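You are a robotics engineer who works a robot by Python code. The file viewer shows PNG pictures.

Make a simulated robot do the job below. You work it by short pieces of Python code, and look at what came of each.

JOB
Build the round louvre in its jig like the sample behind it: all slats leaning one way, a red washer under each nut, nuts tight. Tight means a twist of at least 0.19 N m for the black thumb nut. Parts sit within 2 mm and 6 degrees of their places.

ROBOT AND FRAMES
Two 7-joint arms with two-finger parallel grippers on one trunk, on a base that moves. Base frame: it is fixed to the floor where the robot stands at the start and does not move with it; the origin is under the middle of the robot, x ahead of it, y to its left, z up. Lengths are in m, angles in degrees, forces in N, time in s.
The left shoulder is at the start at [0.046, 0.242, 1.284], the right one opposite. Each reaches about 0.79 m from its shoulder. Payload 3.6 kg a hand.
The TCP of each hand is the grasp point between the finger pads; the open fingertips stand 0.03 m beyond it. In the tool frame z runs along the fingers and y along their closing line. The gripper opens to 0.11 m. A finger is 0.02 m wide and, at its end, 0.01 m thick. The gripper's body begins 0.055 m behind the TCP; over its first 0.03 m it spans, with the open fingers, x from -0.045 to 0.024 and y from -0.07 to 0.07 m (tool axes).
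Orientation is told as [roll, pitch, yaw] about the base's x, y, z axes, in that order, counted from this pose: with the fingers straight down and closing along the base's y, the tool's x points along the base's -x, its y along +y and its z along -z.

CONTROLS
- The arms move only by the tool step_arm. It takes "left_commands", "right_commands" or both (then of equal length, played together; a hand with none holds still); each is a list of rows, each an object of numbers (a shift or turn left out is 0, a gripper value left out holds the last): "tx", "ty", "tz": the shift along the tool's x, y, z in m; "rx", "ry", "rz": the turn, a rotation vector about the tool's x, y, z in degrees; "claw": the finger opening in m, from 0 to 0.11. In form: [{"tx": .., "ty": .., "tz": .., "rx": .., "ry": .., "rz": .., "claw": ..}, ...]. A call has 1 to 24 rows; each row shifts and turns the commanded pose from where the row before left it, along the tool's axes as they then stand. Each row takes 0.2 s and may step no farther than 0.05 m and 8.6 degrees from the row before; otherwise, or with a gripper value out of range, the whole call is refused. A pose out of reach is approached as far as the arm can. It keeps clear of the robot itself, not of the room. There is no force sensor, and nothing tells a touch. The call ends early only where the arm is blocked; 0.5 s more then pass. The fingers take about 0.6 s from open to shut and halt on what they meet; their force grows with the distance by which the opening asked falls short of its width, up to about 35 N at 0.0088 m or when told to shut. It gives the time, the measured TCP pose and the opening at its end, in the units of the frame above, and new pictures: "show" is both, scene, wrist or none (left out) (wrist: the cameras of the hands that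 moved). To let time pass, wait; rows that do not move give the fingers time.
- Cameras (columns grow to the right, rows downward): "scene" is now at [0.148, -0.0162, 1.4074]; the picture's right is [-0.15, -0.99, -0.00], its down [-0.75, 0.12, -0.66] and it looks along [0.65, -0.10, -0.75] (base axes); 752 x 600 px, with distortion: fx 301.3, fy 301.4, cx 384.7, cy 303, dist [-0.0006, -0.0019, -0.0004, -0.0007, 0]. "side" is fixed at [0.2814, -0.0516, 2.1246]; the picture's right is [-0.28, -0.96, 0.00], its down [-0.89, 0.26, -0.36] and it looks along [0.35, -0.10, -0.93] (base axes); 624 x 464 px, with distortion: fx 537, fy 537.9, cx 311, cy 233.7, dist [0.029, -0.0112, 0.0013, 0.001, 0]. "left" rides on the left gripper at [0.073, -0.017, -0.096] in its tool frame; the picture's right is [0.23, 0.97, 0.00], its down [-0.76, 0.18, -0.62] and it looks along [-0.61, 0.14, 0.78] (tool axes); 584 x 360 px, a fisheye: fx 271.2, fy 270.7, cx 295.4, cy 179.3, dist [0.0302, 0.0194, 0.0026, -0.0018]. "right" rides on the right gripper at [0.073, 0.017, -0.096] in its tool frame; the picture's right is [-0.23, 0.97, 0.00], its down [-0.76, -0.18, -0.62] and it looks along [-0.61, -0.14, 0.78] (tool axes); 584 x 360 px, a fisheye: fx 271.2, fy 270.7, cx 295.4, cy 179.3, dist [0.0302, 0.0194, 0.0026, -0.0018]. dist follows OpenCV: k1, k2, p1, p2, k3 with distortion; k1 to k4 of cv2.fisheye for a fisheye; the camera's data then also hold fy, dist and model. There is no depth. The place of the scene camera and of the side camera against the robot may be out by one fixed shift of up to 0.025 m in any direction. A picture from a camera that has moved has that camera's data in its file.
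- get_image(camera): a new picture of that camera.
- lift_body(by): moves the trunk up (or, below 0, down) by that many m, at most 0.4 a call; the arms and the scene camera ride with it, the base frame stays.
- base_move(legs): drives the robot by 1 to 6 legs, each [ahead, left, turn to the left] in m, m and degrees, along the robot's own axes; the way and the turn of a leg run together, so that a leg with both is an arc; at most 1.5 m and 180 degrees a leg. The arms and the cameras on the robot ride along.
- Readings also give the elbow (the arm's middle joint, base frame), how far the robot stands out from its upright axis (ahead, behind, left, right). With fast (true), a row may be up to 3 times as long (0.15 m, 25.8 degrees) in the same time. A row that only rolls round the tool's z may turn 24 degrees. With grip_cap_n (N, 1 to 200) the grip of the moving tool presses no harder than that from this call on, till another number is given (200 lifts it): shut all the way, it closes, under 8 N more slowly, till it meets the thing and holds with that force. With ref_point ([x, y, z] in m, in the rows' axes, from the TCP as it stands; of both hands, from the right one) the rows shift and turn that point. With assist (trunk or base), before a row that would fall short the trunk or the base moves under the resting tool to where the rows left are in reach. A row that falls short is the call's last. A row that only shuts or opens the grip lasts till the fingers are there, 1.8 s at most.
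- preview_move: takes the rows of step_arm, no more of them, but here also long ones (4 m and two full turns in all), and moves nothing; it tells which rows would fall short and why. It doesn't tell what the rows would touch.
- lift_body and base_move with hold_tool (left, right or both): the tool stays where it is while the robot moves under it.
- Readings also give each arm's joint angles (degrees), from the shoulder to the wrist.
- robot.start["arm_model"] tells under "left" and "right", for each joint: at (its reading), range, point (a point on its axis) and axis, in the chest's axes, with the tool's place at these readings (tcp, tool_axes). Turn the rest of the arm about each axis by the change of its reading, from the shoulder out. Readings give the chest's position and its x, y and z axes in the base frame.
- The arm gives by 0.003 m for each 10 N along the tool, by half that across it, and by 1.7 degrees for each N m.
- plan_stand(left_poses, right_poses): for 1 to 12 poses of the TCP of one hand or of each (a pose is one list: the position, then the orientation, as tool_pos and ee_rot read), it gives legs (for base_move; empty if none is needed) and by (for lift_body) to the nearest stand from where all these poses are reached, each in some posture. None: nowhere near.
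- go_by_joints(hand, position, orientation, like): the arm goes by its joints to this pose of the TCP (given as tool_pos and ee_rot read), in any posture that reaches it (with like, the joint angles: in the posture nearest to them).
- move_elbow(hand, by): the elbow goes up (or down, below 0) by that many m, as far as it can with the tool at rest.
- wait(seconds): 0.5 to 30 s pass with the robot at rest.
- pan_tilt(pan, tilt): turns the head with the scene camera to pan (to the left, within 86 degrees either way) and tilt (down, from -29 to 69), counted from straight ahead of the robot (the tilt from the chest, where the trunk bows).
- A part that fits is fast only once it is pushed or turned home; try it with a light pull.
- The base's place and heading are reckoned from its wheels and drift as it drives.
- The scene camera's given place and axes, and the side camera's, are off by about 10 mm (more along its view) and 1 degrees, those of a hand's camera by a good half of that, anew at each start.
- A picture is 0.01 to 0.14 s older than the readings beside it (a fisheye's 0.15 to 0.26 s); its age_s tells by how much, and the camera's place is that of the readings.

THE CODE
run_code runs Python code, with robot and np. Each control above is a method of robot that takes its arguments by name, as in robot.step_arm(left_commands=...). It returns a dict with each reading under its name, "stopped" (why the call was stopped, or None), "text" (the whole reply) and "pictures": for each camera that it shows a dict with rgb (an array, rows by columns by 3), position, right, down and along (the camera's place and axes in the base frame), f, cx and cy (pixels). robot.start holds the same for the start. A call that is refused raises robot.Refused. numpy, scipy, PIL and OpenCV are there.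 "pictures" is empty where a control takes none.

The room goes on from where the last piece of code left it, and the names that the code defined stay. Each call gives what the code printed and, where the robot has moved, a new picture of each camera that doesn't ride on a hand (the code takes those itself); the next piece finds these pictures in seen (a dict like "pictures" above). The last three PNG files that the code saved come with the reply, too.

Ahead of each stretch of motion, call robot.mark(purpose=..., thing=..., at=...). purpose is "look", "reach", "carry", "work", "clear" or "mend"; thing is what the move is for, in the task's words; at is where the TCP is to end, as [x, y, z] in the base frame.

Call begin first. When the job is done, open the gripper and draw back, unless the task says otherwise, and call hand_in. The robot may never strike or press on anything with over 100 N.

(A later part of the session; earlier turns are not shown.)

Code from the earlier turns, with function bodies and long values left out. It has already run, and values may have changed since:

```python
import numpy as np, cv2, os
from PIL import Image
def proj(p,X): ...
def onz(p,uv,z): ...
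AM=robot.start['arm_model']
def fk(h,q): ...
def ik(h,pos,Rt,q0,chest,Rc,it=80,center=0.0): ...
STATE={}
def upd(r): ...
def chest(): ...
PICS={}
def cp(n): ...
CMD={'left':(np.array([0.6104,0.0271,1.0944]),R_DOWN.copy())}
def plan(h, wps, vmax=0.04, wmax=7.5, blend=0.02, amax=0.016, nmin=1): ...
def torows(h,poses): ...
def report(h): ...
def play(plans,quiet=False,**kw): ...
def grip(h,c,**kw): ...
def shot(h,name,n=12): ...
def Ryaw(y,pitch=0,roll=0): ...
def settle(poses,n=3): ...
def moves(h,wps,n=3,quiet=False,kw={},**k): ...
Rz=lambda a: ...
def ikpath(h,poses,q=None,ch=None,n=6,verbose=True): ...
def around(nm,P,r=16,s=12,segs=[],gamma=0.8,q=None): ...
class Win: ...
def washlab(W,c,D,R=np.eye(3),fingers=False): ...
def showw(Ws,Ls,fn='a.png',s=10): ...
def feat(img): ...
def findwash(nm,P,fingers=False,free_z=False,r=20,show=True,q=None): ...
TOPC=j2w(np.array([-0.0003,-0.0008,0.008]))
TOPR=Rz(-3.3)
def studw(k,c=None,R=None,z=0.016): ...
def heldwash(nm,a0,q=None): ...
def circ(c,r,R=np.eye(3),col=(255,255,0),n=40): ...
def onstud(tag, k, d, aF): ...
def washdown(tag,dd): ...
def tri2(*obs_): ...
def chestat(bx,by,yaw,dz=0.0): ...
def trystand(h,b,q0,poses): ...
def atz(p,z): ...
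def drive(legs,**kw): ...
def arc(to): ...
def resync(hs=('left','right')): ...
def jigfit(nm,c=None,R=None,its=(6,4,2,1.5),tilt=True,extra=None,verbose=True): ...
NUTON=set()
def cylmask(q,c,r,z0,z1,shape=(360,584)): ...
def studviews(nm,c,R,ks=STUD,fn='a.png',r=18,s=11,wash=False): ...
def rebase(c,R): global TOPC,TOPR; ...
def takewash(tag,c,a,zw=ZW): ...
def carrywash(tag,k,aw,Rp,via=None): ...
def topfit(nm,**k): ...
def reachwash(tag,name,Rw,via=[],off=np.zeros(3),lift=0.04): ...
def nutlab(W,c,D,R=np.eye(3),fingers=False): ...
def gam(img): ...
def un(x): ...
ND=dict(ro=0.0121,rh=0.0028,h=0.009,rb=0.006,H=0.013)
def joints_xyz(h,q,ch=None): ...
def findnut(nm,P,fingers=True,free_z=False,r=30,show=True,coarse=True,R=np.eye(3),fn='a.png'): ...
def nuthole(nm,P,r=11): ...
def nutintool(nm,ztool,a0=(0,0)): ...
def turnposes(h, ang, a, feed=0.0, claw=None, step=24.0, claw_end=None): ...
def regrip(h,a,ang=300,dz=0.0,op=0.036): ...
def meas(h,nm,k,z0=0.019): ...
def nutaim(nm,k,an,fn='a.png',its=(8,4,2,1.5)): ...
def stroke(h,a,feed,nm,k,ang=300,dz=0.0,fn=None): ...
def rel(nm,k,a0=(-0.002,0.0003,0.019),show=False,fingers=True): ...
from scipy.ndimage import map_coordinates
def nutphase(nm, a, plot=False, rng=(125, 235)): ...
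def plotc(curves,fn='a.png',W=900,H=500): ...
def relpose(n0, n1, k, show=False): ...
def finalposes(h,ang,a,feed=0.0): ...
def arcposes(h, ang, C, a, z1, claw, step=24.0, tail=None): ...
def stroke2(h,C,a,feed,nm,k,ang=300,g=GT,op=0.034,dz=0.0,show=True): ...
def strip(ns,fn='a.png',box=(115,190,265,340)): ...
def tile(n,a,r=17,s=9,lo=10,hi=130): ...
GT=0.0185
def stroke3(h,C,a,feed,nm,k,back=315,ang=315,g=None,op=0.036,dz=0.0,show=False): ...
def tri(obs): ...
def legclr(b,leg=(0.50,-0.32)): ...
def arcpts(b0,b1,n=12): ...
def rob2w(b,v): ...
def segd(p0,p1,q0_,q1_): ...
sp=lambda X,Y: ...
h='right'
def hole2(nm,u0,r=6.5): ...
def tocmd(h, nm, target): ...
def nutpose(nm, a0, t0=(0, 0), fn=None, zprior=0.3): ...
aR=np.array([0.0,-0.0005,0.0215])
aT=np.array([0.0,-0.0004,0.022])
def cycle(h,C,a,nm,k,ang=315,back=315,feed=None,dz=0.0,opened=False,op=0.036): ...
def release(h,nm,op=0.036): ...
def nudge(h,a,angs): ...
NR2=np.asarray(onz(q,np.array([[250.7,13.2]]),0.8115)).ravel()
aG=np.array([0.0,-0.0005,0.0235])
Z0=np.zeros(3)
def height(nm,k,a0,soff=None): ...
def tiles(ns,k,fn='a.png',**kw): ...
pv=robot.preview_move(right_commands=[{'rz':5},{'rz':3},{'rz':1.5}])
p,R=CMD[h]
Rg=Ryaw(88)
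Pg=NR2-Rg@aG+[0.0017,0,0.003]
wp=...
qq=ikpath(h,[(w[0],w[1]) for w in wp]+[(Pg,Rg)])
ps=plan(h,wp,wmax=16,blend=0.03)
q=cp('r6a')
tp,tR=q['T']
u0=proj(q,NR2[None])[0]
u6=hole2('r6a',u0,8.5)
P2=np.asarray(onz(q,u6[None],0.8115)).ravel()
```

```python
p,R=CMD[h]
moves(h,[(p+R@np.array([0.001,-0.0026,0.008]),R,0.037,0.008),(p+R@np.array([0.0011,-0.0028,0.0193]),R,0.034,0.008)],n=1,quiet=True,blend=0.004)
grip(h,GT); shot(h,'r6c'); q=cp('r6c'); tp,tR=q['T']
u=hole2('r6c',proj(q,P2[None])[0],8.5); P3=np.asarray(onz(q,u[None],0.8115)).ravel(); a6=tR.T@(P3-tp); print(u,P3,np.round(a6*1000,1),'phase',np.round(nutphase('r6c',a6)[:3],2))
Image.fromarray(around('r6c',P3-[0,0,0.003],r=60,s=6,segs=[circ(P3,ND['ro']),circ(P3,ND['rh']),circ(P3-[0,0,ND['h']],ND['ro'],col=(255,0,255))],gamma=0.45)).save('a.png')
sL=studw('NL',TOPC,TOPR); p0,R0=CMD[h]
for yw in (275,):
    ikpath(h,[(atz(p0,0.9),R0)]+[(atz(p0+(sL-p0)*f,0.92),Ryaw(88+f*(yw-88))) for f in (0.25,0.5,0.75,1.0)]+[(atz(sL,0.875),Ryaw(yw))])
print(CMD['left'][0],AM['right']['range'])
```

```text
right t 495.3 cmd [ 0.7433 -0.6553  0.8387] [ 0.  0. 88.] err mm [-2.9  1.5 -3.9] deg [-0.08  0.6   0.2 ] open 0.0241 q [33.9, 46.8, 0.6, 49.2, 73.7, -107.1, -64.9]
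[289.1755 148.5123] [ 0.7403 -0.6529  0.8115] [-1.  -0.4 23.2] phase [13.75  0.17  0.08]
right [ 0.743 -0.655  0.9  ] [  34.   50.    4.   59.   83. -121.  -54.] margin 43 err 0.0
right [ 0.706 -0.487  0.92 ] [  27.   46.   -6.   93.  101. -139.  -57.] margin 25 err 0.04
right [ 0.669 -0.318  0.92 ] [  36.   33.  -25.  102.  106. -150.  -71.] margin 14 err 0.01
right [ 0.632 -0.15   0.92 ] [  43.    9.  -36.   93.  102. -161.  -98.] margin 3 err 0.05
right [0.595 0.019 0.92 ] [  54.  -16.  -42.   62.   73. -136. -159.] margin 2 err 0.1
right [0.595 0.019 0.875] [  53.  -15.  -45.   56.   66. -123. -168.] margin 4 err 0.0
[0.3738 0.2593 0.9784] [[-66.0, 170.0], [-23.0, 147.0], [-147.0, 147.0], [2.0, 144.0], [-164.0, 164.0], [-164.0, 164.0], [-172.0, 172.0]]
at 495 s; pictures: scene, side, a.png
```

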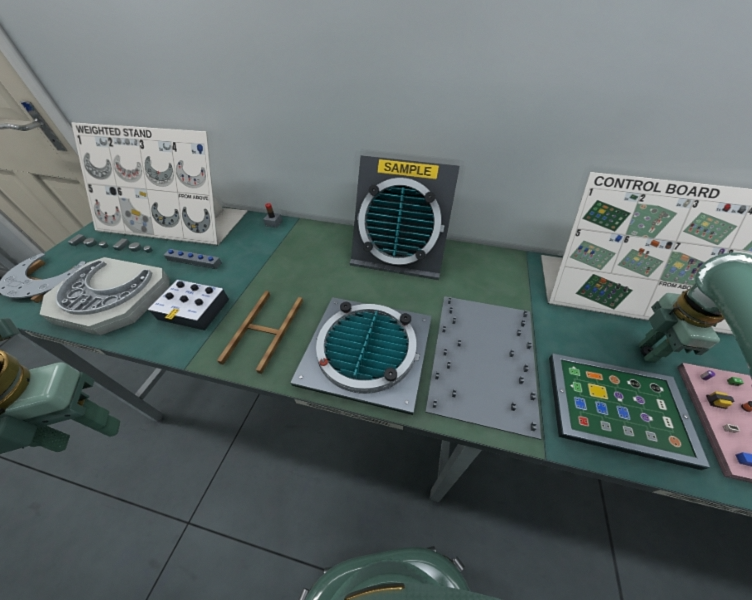

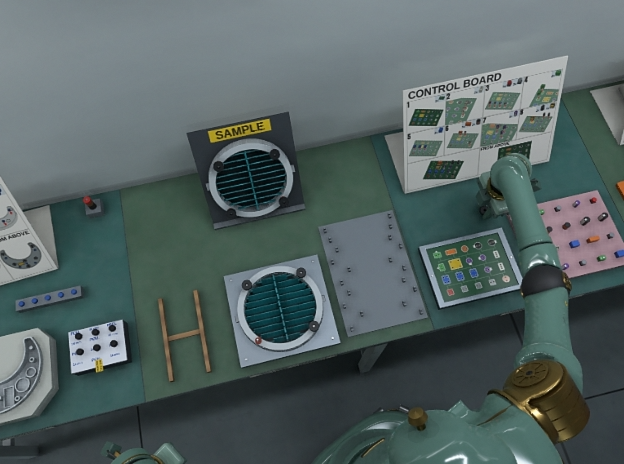

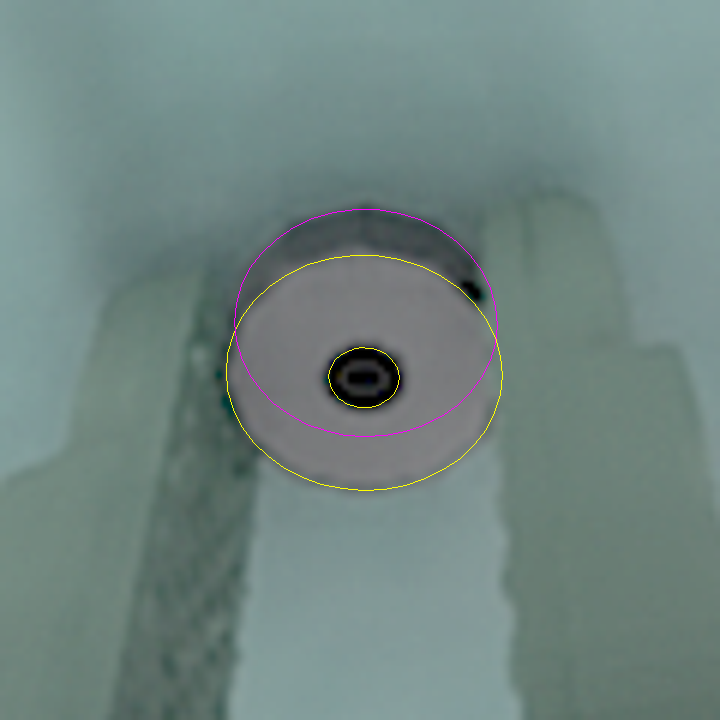

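```python
ch=chest()
def ikp(P,R,q):
    q,e=ik(h,np.array(P),R,np.array(q,float),*ch); return q,e
qa,e=ikp(atz(p0,0.93),R0,STATE['right_joint angles']); print(np.round(qa),e)
for init in ([72,-3,-82,63,94,-103,-157],[80,2,-98,63,100,-88,-157],[86,4,-110,63,100,-80,-157]):
    for yw in (272,):
        qb,e=ikp(atz(sL,0.93),Ryaw(yw),init); qc_,e2=ikp(atz(sL,0.873),Ryaw(yw),qb); print(np.round(qb),np.round(qc_),round(e,2),'elbow',np.round(joints_xyz(h,qc_)[3],3))
qb,e=ikp(atz(sL,0.93),Ryaw(272),[80,2,-98,63,100,-88,-157])
for f in np.linspace(0,1,9):
    o=fk(h,qa+(qb-qa)*f,*ch); print(np.round(o[0],3),'tilt',round(np.degrees(np.arccos(-o[1][2,2])),1))
```

```text
[  35.   51.    5.   62.   87. -129.  -49.] 0.007227864665448829
[  76.   -4.  -80.   63.  102. -110. -153.] [  70.   -7.  -81.   56.   94. -102. -161.] 0.02 elbow [ 0.519 -0.257  1.103]
[  85.   -4.  -95.   63.  111.  -97. -157.] [  78.   -6.  -97.   56.  105.  -91. -162.] 0.0 elbow [ 0.532 -0.254  1.136]
[  90.   -5. -103.   63.  117.  -90. -159.] [  83.   -7. -105.   56.  111.  -85. -164.] 0.01 elbow [ 0.535 -0.249  1.156]
Traceback (most recent call last):
  File "code234", line 10, in <module>
    o=fk(h,qa+(qb-qa)*f,*ch); print(np.round(o[0],3),'tilt',round(np.degrees(np.arccos(-o[1][2,2])),1))
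TypeError: fk() takes 2 positional arguments but 4 were given
at 495 s; pictures: none, as the robot has not moved
```

```python
def fkw(q):
    o=fk(h,q); return ch[0]+ch[1]@o[0], ch[1]@o[1]
qb,e=ikp(atz(sL,0.93),Ryaw(268),[76,-4,-84,63,102,-105,-153]); print(np.round(qb))
for f in np.linspace(0,1,9):
    P_,R_=fkw(qa+(qb-qa)*f); print(np.round(P_,3),'tilt',round(np.degrees(np.arccos(-R_[2,2])),1))
Rv=Ryaw(265); Ph=sL+[0,0,0.0215]-Rv@a6
wp=[(atz(p0,0.885)+[0,0.005,0],R0,None,0.03)]+[(atz(p0+(Ph-p0)*f,0.915),Ryaw(88+f*177)) for f in (0.2,0.55,0.97)]+[(Ph,Rv,None,0.02)]
ps=plan(h,wp,vmax=0.045,wmax=16,blend=0.03); print(len(ps),robot.preview_move(right_commands=torows(h,ps[:24]))['text'][:500])
```

```text
[  78.   -4.  -84.   63.  104. -107. -150.]
code235:6: RuntimeWarning: invalid value encountered in arccos
  P_,R_=fkw(qa+(qb-qa)*f); print(np.round(P_,3),'tilt',round(np.degrees(np.arccos(-R_[2,2])),1))
[ 0.743 -0.655  0.93 ] tilt nan
[ 0.765 -0.553  0.899] tilt 5.0
[ 0.775 -0.446  0.883] tilt 8.9
[ 0.771 -0.34   0.88 ] tilt 11.4
[ 0.753 -0.241  0.888] tilt 12.5
[ 0.723 -0.152  0.9  ] tilt 11.9
[ 0.683 -0.079  0.914] tilt 9.6
[ 0.639 -0.022  0.924] tilt 5.6
[0.595 0.019 0.93 ] tilt nan
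20 every row is in reach
at 495 s; pictures: scene, side
```

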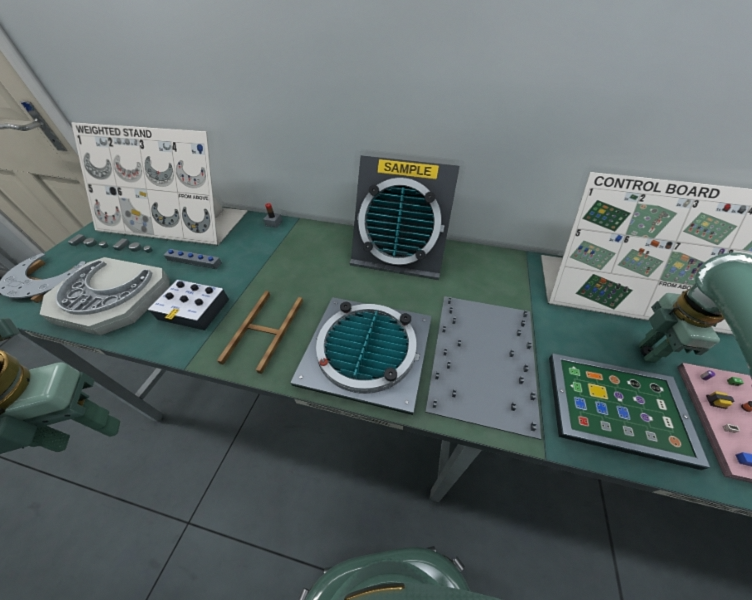

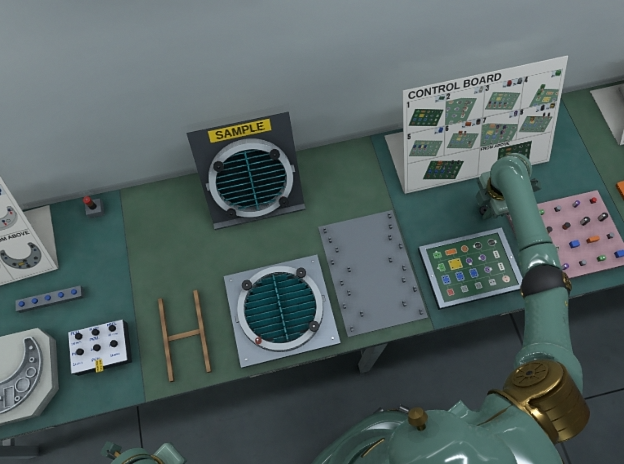

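```python
robot.mark(purpose='carry',thing='black thumb nut to the near left stud',at=[float(v) for v in Ph-[0,0,0.0145]])
play({h:settle(ps,4)},fast=True); print(STATE['right_elbow'],STATE["right joints allow a turn about the tool's z of"])
shot(h,'r6d'); print(hole2('r6d',(289,148.5),8.5))
d,ct,Rt=nutaim('r6d','NL',a6,its=(8,4,2,1.5))
im=PICS['r6d']['rgb']; Image.fromarray((255*(im/255.)**0.6).astype(np.uint8)).resize((1168,720),Image.BICUBIC).save('b.png')
```

```text
right t 500.1 cmd [0.5959 0.0197 0.8898] [  0.   0. -95.] err mm [-2.8  1.2 -2.7] deg [-0.18  0.22 -0.  ] open 0.0241 q [58.4, -11.3, -56.2, 58.1, 78.6, -121.5, -151.9]
[0.4845, -0.2447, 1.063] [180.0, -20.0]
[289.1865 148.3384]
n [104] holes [[0, 0, 0, 0]] med 0.099 c [ 0.6564 -0.0565  0.8278] rpy [ 0.    0.   -5.13] {}
stud tip - nut top [  1.55  -1.4  -20.5 ]
at 500 s; pictures: scene, side, a.png, b.png
```

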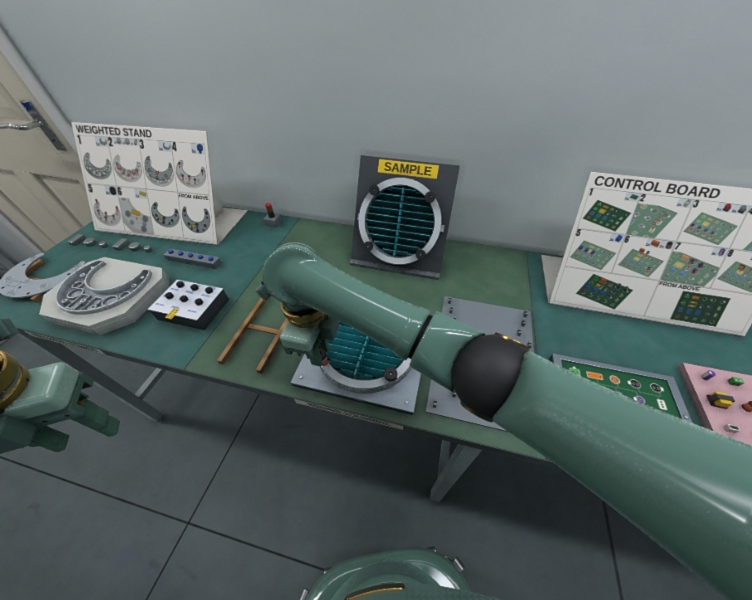

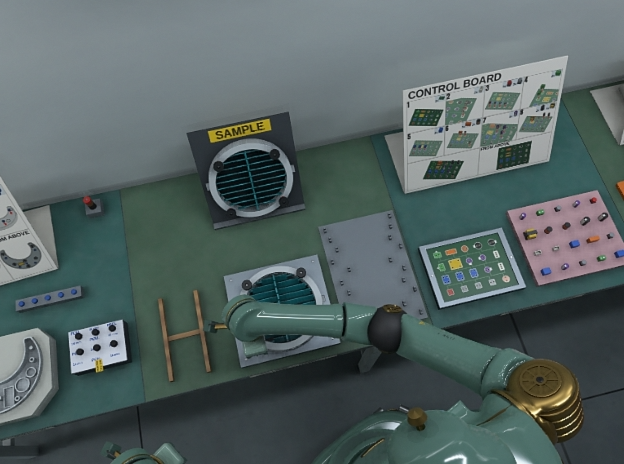

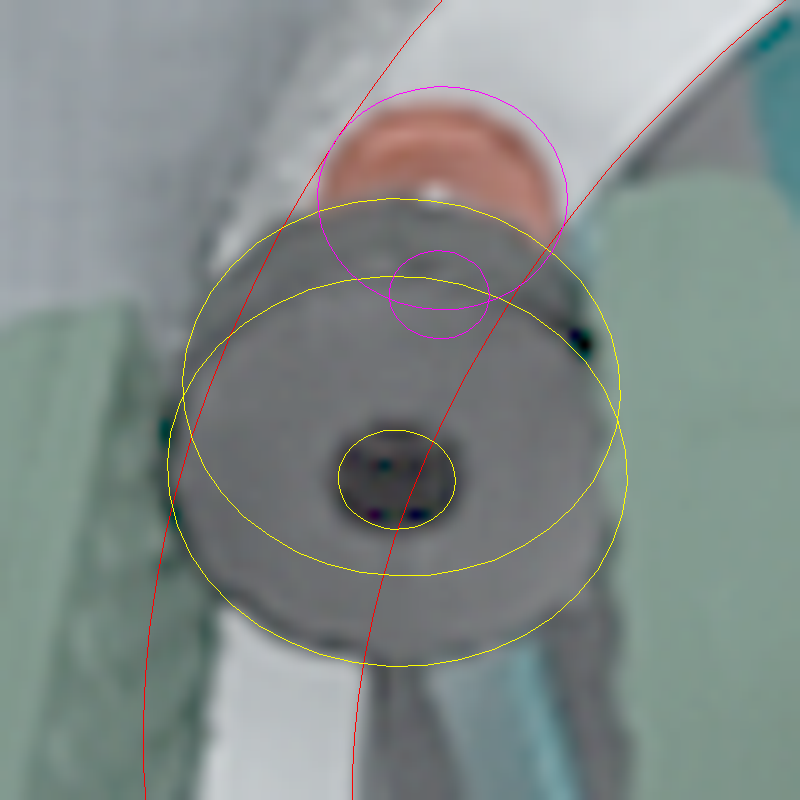

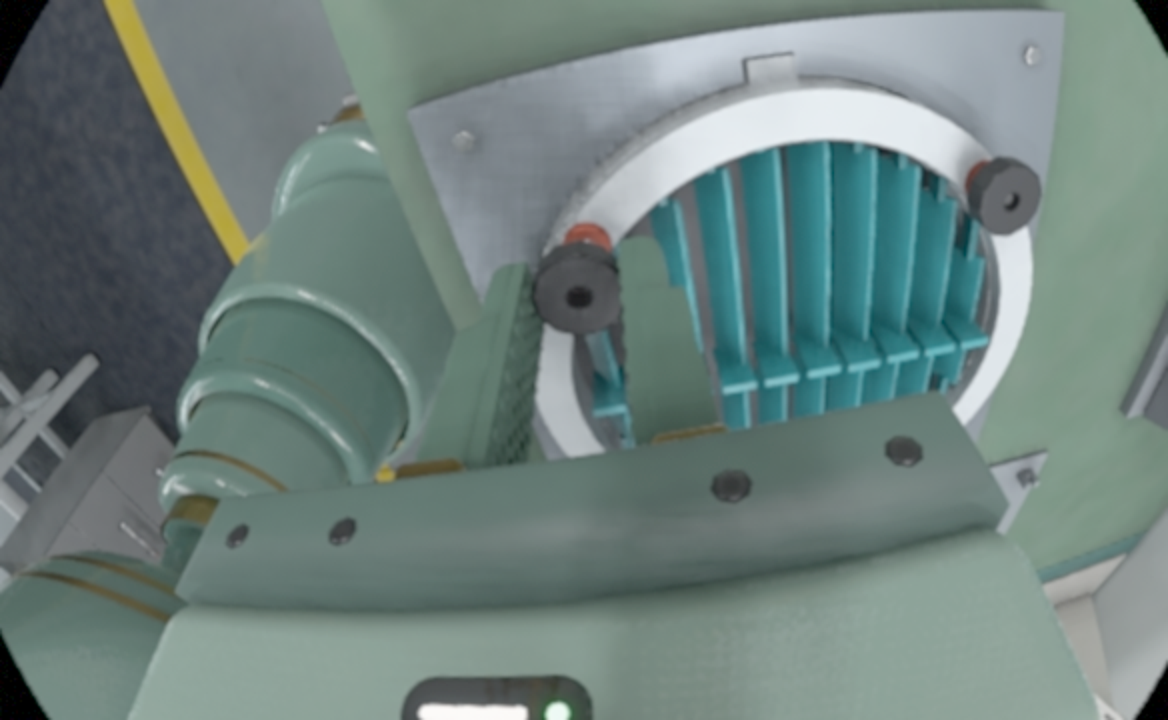

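```python
pv=robot.preview_move(right_commands=[{'tz':0.013}]+[{'rz':22.5}]*14); print(pv['text'])
```

```text
every row is in reach
at 500 s; pictures: scene, side
```

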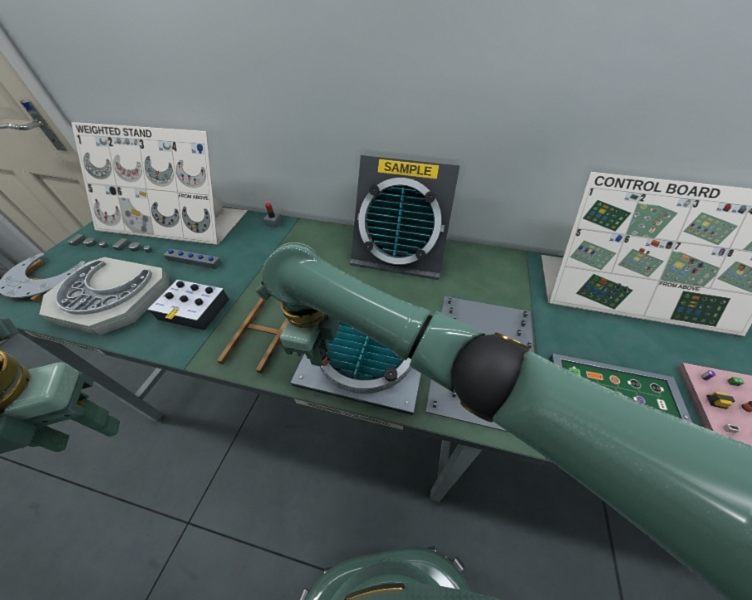

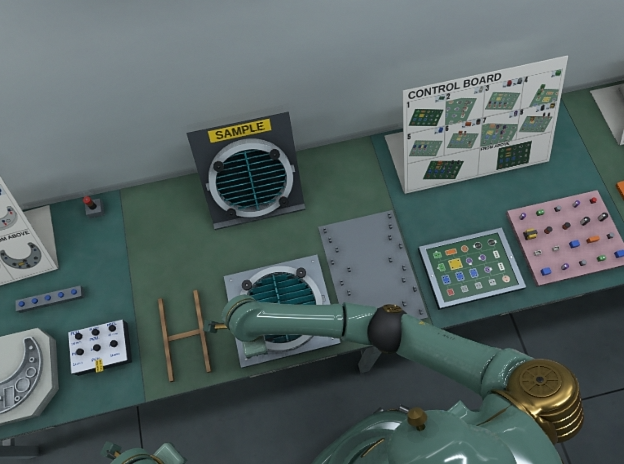

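```python
r=upd(robot.move_elbow(hand='right',by=0.05)); print(r['stopped']); report(h); print(STATE['right_elbow'],STATE["right joints allow a turn about the tool's z of"])
shot(h,'r6e'); print(hole2('r6e',(289,148.5),8.5))
d,ct,Rt=nutaim('r6e','NL',a6,its=(8,4,2,1.5))
```

```text
None
right t 501.4 cmd [0.5959 0.0197 0.8898] [  0.   0. -95.] err mm [-3.   0.  -1.4] deg [0.23 0.38 0.1 ] open 0.0241 q [71.3, -5.9, -80.8, 58.3, 96.3, -104.5, -151.4]
[0.5231, -0.2627, 1.107] [180.0, -20.0]
[289.2027 148.2839]
n [102] holes [[0, 0, 0, 0]] med 0.111 c [ 0.657  -0.0583  0.8285] rpy [ 0.    0.   -4.97] {}
stud tip - nut top [  2.04  -2.19 -20.41]
at 501 s; pictures: scene, side, a.png
```

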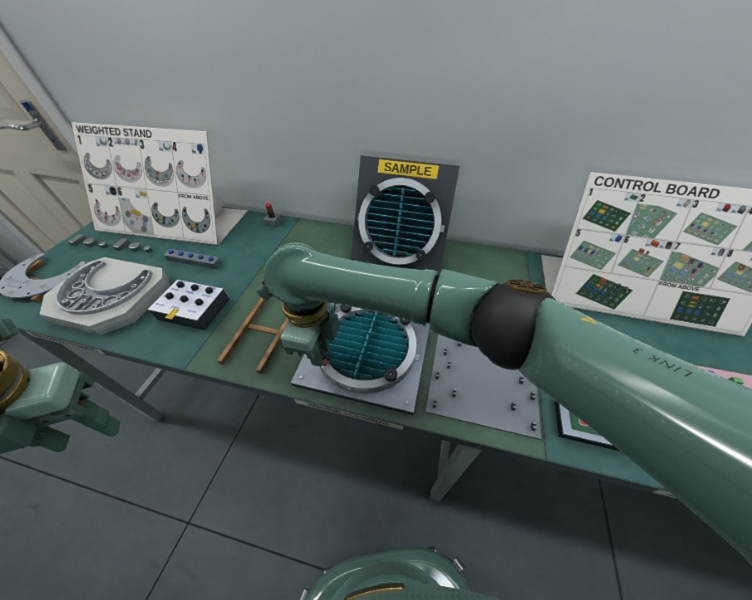

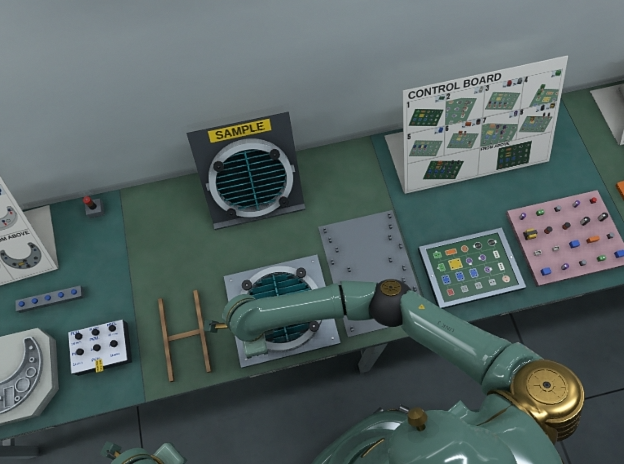

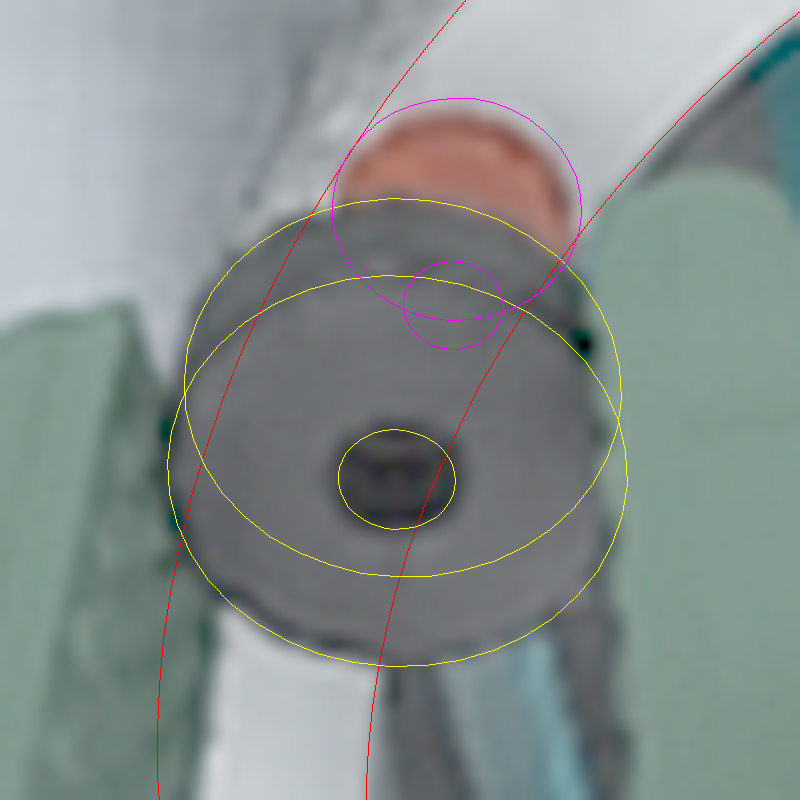

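```python
SL=np.array([-0.0004,-0.001,0]); p,R=CMD[h]; d1=d+SL
moves(h,[(p+[d1[0]*0.9,d1[1]*0.9,-0.0048],R,None,0.004)],n=3)
shot(h,'r6f'); d,ct,Rt=nutaim('r6f','NL',a6,its=(4,2,1.5)); print(np.round((d+SL)*1000,2))
pv=robot.preview_move(right_commands=[{'tz':0.009}]+[{'rz':22.5}]*14); print(pv['text'],STATE["right joints allow a turn about the tool's z of"])
```

```text
right t 502.5 cmd [0.5974 0.0168 0.885 ] [  0.   0. -95.] err mm [-3.2  2.2 -2.5] deg [0.23 0.38 0.1 ] open 0.0241 q [70.9, -5.6, -80.8, 58.0, 95.6, -103.9, -152.1]
n [103] holes [[0, 0, 0, 0]] med 0.091 c [ 0.6567 -0.0555  0.8282] rpy [ 0.  0. -5.] {}
stud tip - nut top [ -0.47   1.4  -15.28]
[ -0.87   0.4  -15.28]
every row is in reach [330.0, -20.0]
at 503 s; pictures: scene, side, a.png
```

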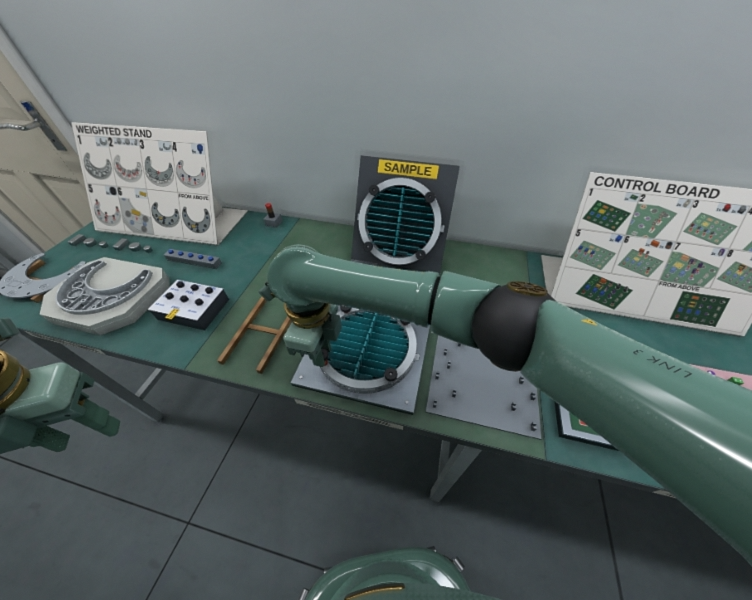

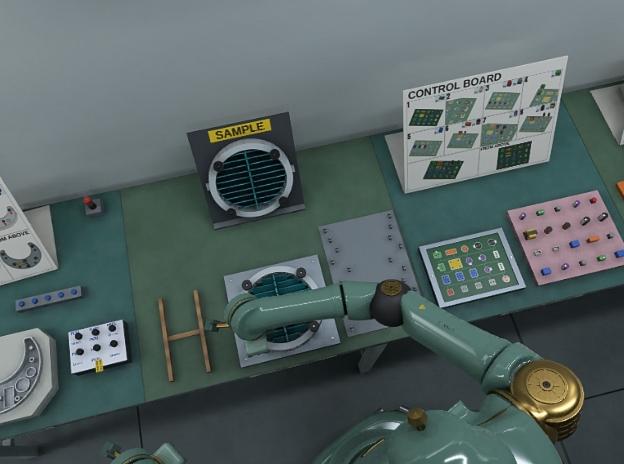

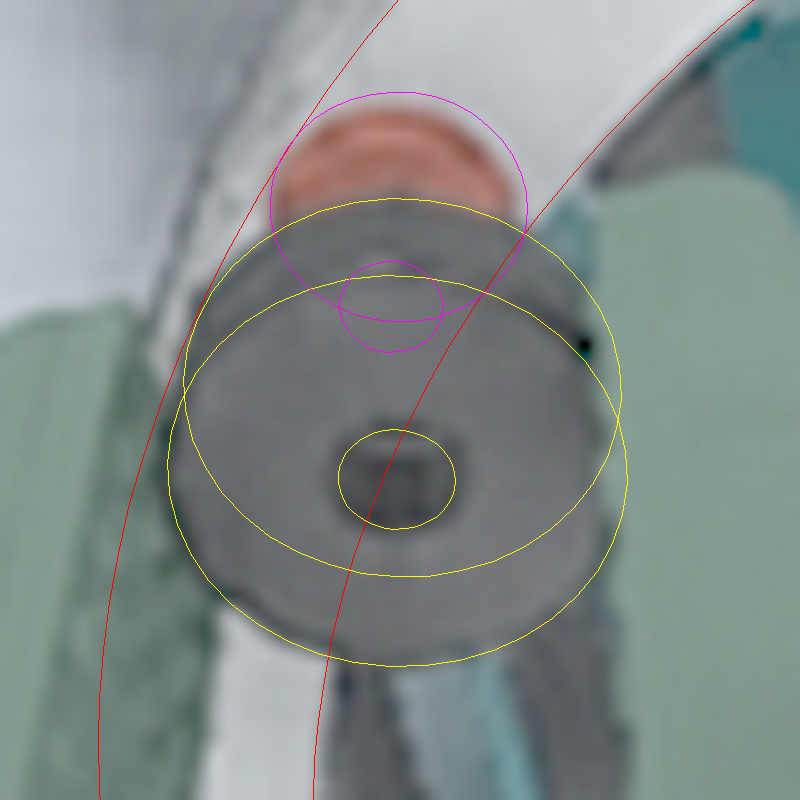

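```python
p,R=CMD[h]; R1=Rz(7)@R; c=p+R@a6+[-0.0008,0.0004,0]
moves(h,[(c-R1@a6-[0,0,0.0012],R1,None,0.003),(c-R1@a6-[0,0,0.009],R1,None,0.003)],n=3,blend=0.001)
shot(h,'r6g'); print(hole2('r6g',(289,148.5),8.5))
d,ct,Rt=nutaim('r6g','NL',a6,its=(4,2,1.5)); print(STATE["right joints allow a turn about the tool's z of"])
```

```text
right t 504.4 cmd [0.5965 0.0173 0.876 ] [  0.   0. -88.] err mm [-3.6 -0.4 -1.2] deg [ 0.18  0.51 -0.2 ] open 0.0237 q [69.8, -6.0, -80.7, 57.0, 94.2, -102.9, -159.7]
[288.6289 148.4394]
n [83] holes [[0, 0, 0, 0]] med 0.1 c [ 0.6568 -0.0579  0.8288] rpy [ 0.    0.   -4.68] {}
stud tip - nut top [ 0.36  0.66 -6.35]
[350.0, -10.0]
at 504 s; pictures: scene, side, a.png
```

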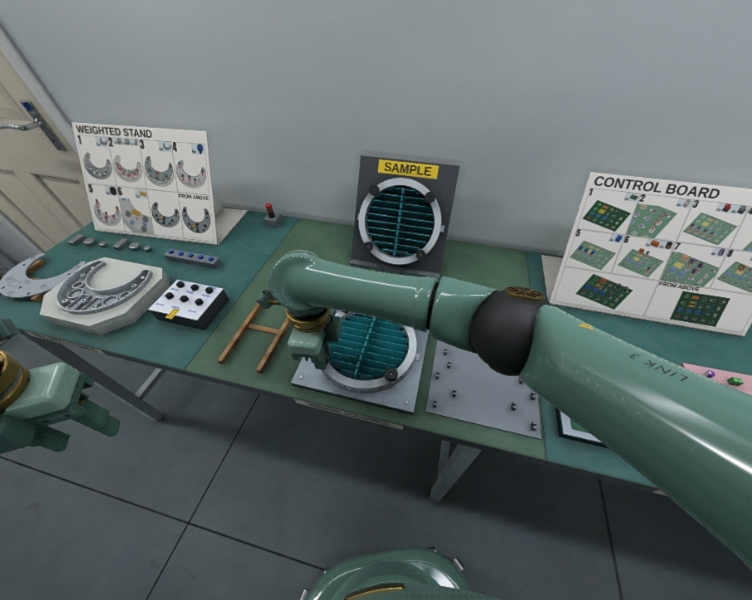

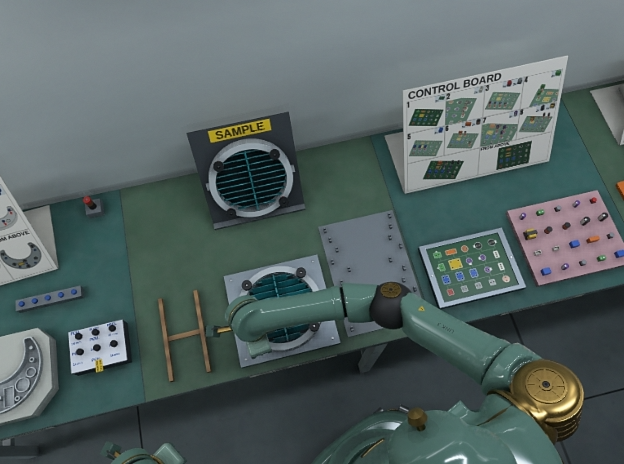

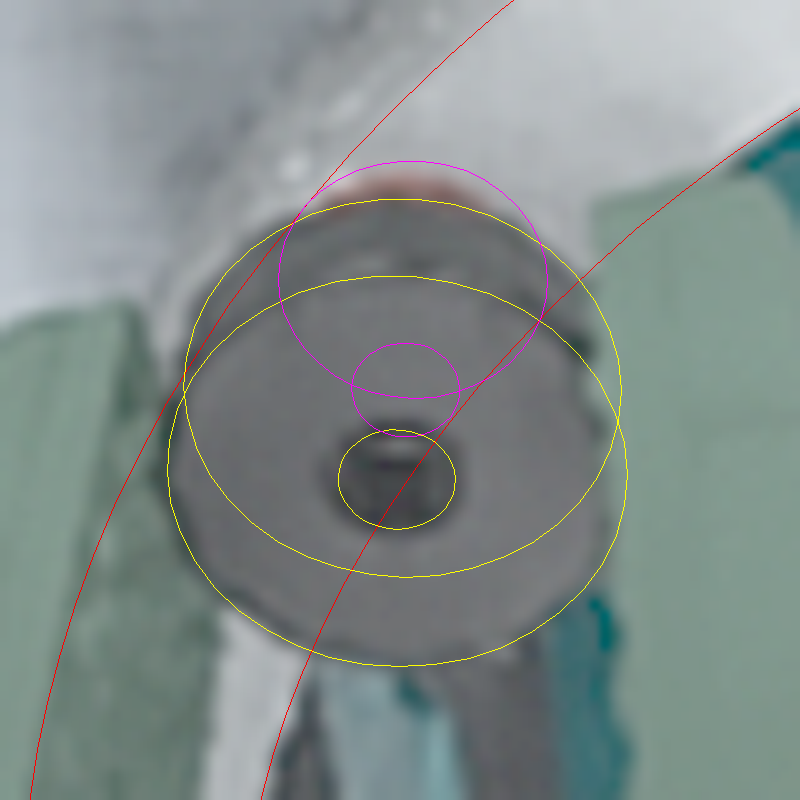

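```python
p,R=CMD[h]; aT=np.array([-0.0004,-0.0004,0.022]); CNL=(p+R@aT)[:2]; print(CNL)
robot.mark(purpose='work',thing='black thumb nut on the near left stud',at=[float(v) for v in p])
play({h:arcposes(h,322,CNL,aT,p[2]-0.0017,GT)},fast=True)
release(h,'r6o1'); report(h)
height('r6g','NL',aR,SL); z_,a3,ph=height('r6o1','NL',aR,SL)
Image.fromarray(np.hstack([tile('r6g',a6*1000,r=30,s=5,hi=160),tile('r6o1',a3*1000,r=30,s=5,hi=160)])).save('a.png')
```

```text
[0.5961 0.0168]
right t 507.8 cmd [0.5961 0.0174 0.8743] [  0.   0. -50.] err mm [-2.   0.7 -0.3] deg [ 0.32  0.4  -0.1 ] open 0.0236 q [79.4, -5.6, -97.8, 57.5, 106.0, -90.2, 160.1]
right t 508.4 cmd [0.5961 0.0174 0.8743] [  0.   0. -50.] err mm [-1.4  0.7 -1.6] deg [ 0.32  0.4  -0.1 ] open 0.0367 q [79.3, -5.7, -97.8, 57.2, 105.9, -90.2, 160.0]
code184:10: RuntimeWarning: invalid value encountered in scalar divide
  out.append((g*rr).sum()/g.sum()*1000)
   -> r6g tip-top -5.86 side 0.4 in tool [-1.2 -0.8 23.7] phase [nan nan nan] open 0.0237
   -> r6o1 tip-top -5.5 side 0.66 in tool [-0.7 -0.7 22.9] phase [nan nan nan] open 0.0367
at 508 s; pictures: scene, side, a.png
```

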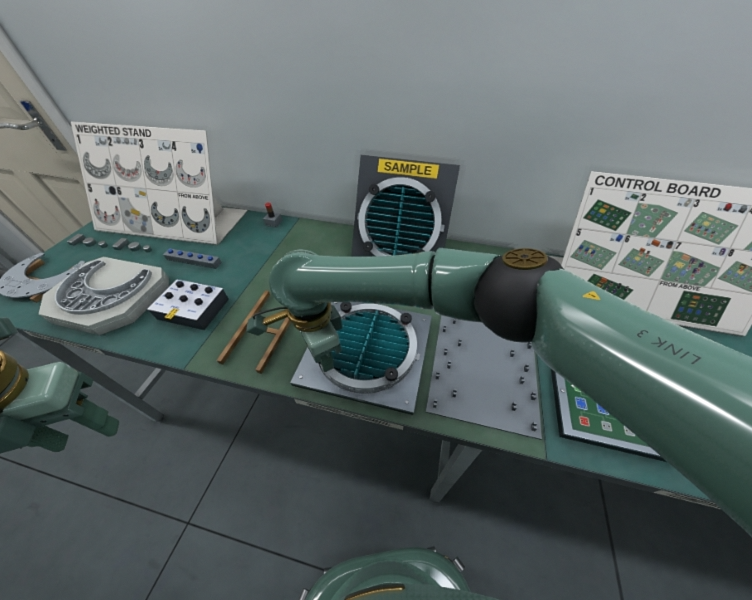

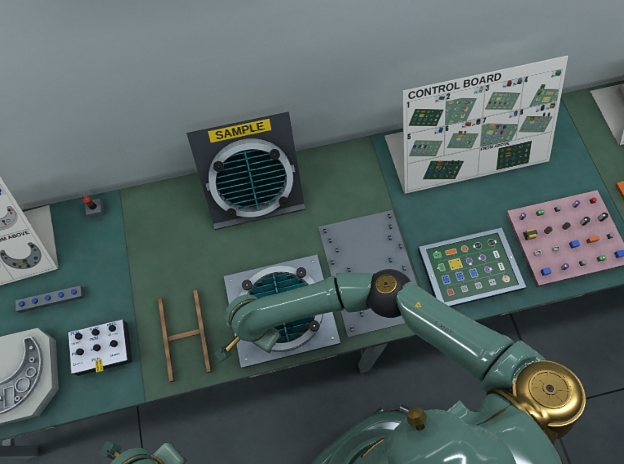

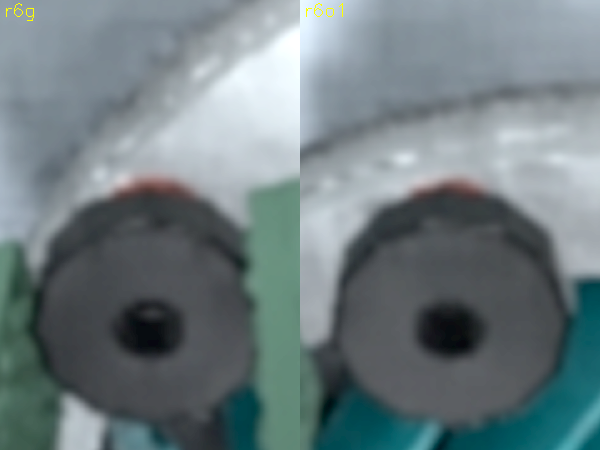

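```python
def nutphase2(nm,a,rng=(-50,50)):
    # the same from the near lower edge of the disc
    q=cp(nm); tp,tR=q['T']; L=gam(PICS[nm]['rgb'].astype(float))[...,0]
    th=np.arange(rng[0],rng[1],1.5); rr=np.arange(0.0105,0.0145,0.00005); out=[]
    for t in th:
        P=tp+(np.array(a)+[0,0,ND['h']]+np.c_[rr*np.cos(np.radians(t)),rr*np.sin(np.radians(t)),0*rr])@tR.T
        u=proj(q,P); v=map_coordinates(L,[u[:,1],u[:,0]],order=3); g=np.clip(np.gradient(v),0,None)**2+1e-9
        out.append((g*rr).sum()/g.sum()*1000)
    out=np.array(out); t=np.radians(th); A=np.c_[np.ones_like(t),np.cos(t),np.sin(t),np.cos(12*t),np.sin(12*t)]
    s=np.linalg.lstsq(A,out,rcond=None)[0]
    return np.round([np.degrees(np.arctan2(s[4],s[3]))/12,np.hypot(s[3],s[4]),np.std(A@s-out)],2)
np.seterr(all='ignore'); print(nutphase2('r6o1',a3))
for i in (2,3,4):
    cycle(h,CNL,aT,'r6c%d'%i,'NL',ang=315,back=315,dz=0.0004 if i==2 else 0.0)
    release(h,'r6o%d'%i); z_,a3,ph=height('r6c%ds'%i,'NL',aR,SL); print(nutphase2('r6c%ds'%i,a3)); z_,a3,ph=height('r6o%d'%i,'NL',aR,SL); print(nutphase2('r6o%d'%i,a3))
    if abs(a3[0])>0.004 or abs(a3[1])>0.0035: break
tiles(['r6o1','r6o2','r6o3','r6o4'],'NL')
```

```text
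[7.84 0.15 0.11]
right t 515.7 cmd [0.5961 0.0174 0.8738] [  0.   0. -50.] err mm [-2.5  0.6 -1.9] deg [0.37 0.18 0.1 ] open 0.0236 q [77.9, -5.9, -96.3, 56.5, 104.1, -91.0, 159.6]
   -> r6c2s tip-top -4.66 side 0.37 in tool [-1.3 -0.7 22.7] phase [nan nan nan] open 0.0237
[-8.15  0.16  0.25]
   -> r6o2 tip-top -4.59 side 0.52 in tool [-0.6 -1.  21.4] phase [nan nan nan] open 0.0366
[-11.43   0.11   0.09]
right t 523.7 cmd [0.5961 0.0174 0.8729] [  0.   0. -50.] err mm [-1.7  0.9 -3.2] deg [ 0.1   0.35 -0.1 ] open 0.0235 q [77.6, -6.2, -95.8, 56.1, 103.9, -91.5, 159.9]
   -> r6c3s tip-top -4.65 side 0.36 in tool [-1.2 -0.5 21.7] phase [nan nan nan] open 0.0235
[8.65 0.24 0.22]
   -> r6o3 tip-top -4.14 side 0.28 in tool [-1.6 -0.1 21. ] phase [nan nan nan] open 0.0364
[7.46 0.16 0.08]
right t 531.9 cmd [0.5961 0.0174 0.8721] [  0.   0. -50.] err mm [-2.1  2.1 -3.3] deg [0.24 0.33 0.  ] open 0.0233 q [77.6, -6.1, -96.0, 56.0, 103.9, -91.2, 159.7]
   -> r6c4s tip-top 3.92 side 0.16 in tool [-1.5 -0.1 29. ] phase [-11.68   0.46   0.92] open 0.0233
[-3.    0.07  0.65]
   -> r6o4 tip-top -3.05 side 0.33 in tool [-0.7 -1.  20.6] phase [nan nan nan] open 0.0363
[-6.33  0.09  0.07]
at 533 s; pictures: scene, side, a.png
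```

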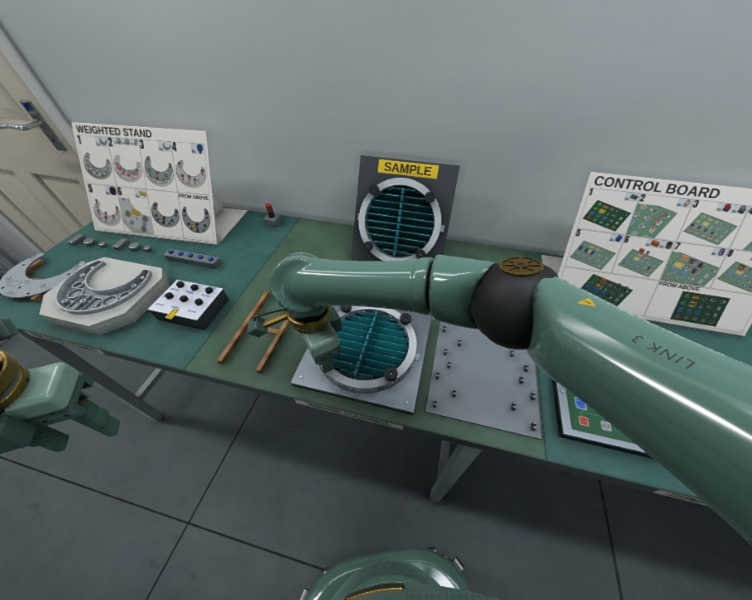

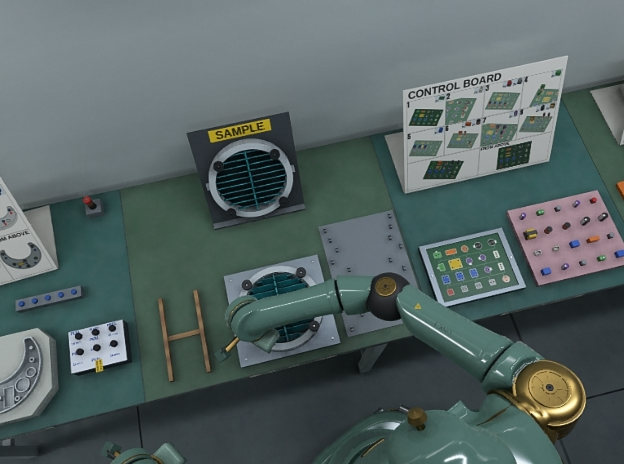

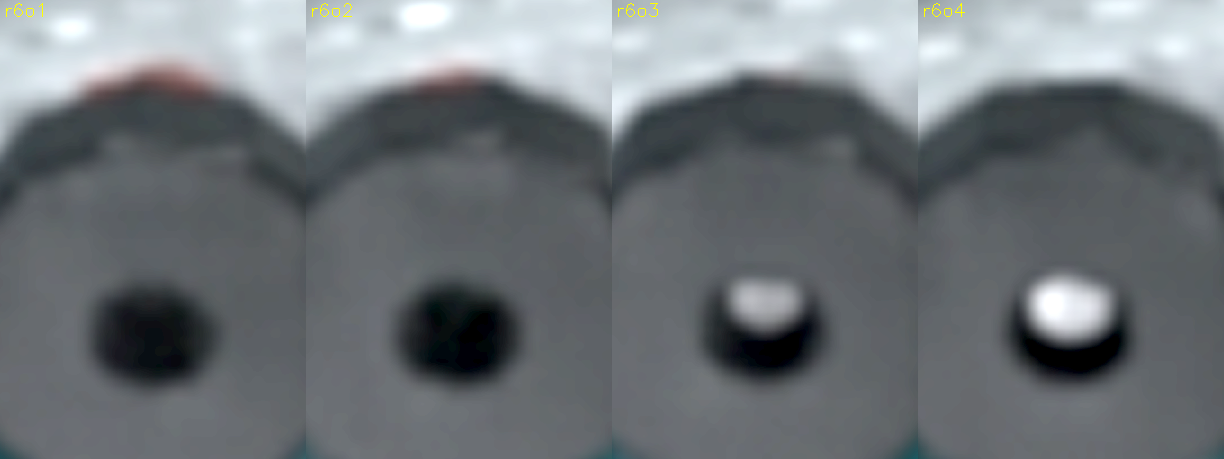

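```python
z=CMD[h][0][2]+0.0003
play({h:arcposes(h,-315,CNL,aT,z,0.036)},quiet=True,fast=True)
grip(h,GT); shot(h,'r6c5s')
ps=arcposes(h,315,CNL,aT,z-0.0006,GT,step=24,tail=[6,3,1])
play({h:ps+[ps[-1]]*2},fast=True); shot(h,'r6c5'); z_,a3,ph=height('r6c5','NL',aR,SL); print(nutphase2('r6c5',a3),STATE["right joints allow a turn about the tool's z of"])
tiles(['r6o3','r6o4','r6c5s','r6c5'],'NL')
```

```text
right t 536.5 cmd [0.5965 0.0172 0.8724] [  0.   0. -95.] err mm [-0.9  0.8 -3.1] deg [0.24 0.48 0.2 ] open 0.0235 q [69.6, -6.4, -81.2, 55.8, 93.7, -101.7, -154.3]
right t 540.4 cmd [0.5961 0.0174 0.8718] [  0.   0. -50.] err mm [-1.1  1.4 -2.2] deg [0.11 0.49 0.4 ] open 0.0243 q [77.9, -6.4, -96.3, 55.6, 104.6, -91.1, 158.9]
   -> r6c5 tip-top -2.72 side 0.07 in tool [-1.2 -0.5 20.8] phase [nan nan nan] open 0.0243
[-1.52  0.22  0.06] [10.0, -330.0]
at 540 s; pictures: scene, side, a.png
```

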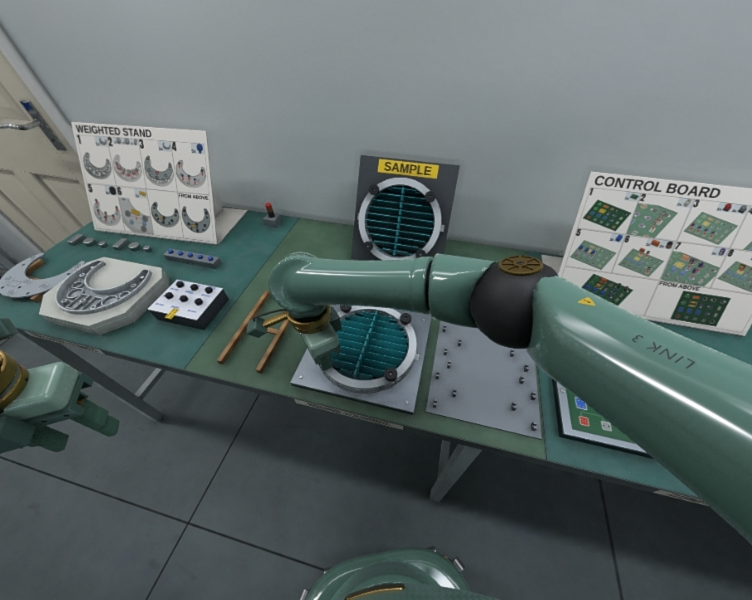

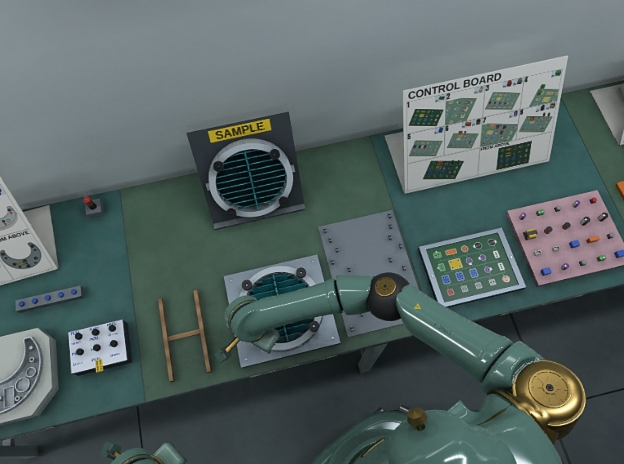

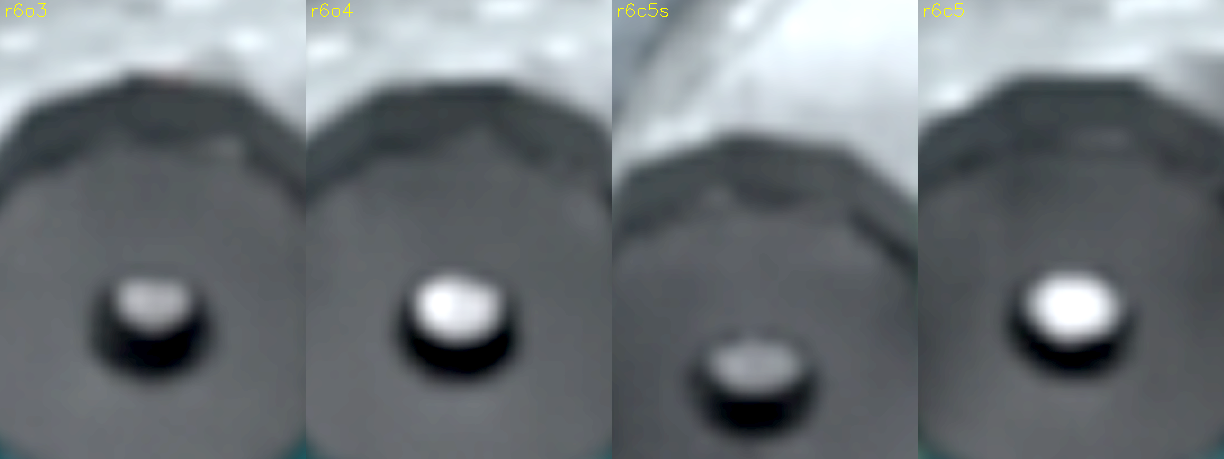

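```python
robot.mark(purpose='clear',thing='black thumb nut on the near left stud',at=[float(v) for v in CMD[h][0]])
release(h,'r6o5',0.042); report(h); x=relpose('r6c5','r6o5','NL'); print('twist',x[5]/1.7); z_,a3,ph=height('r6o5','NL',aR,SL); print(nutphase2('r6o5',a3))
# where has the ring sat through the tightening: look at all nuts and slats in the pictures at hand
for n,f in (('r6o5','a.png'),('r5o6','b.png')):
    im=PICS[n]['rgb']; Image.fromarray((255*(im/255.)**0.6).astype(np.uint8)).resize((1460,900),Image.BICUBIC).save(f)
```

```text
right t 541.0 cmd [0.5961 0.0174 0.8718] [  0.   0. -50.] err mm [-1.7  1.  -4.5] deg [ 0.11  0.49 -0.2 ] open 0.0425 q [77.9, -6.5, -96.3, 55.4, 104.7, -91.2, 159.3]
r6c5 -> r6o5 shift mm [ 0.22 -0.41 -0.67] turn deg [-0.146 -0.368 -0.186] n 602 rms 2.72
twist -0.10946959517499384
   -> r6o5 tip-top -1.91 side 0.25 in tool [-1.5 -1.1 22.5] phase [nan nan nan] open 0.0425
[-1.89  0.2   0.06]
at 541 s; pictures: scene, side, a.png, b.png
```

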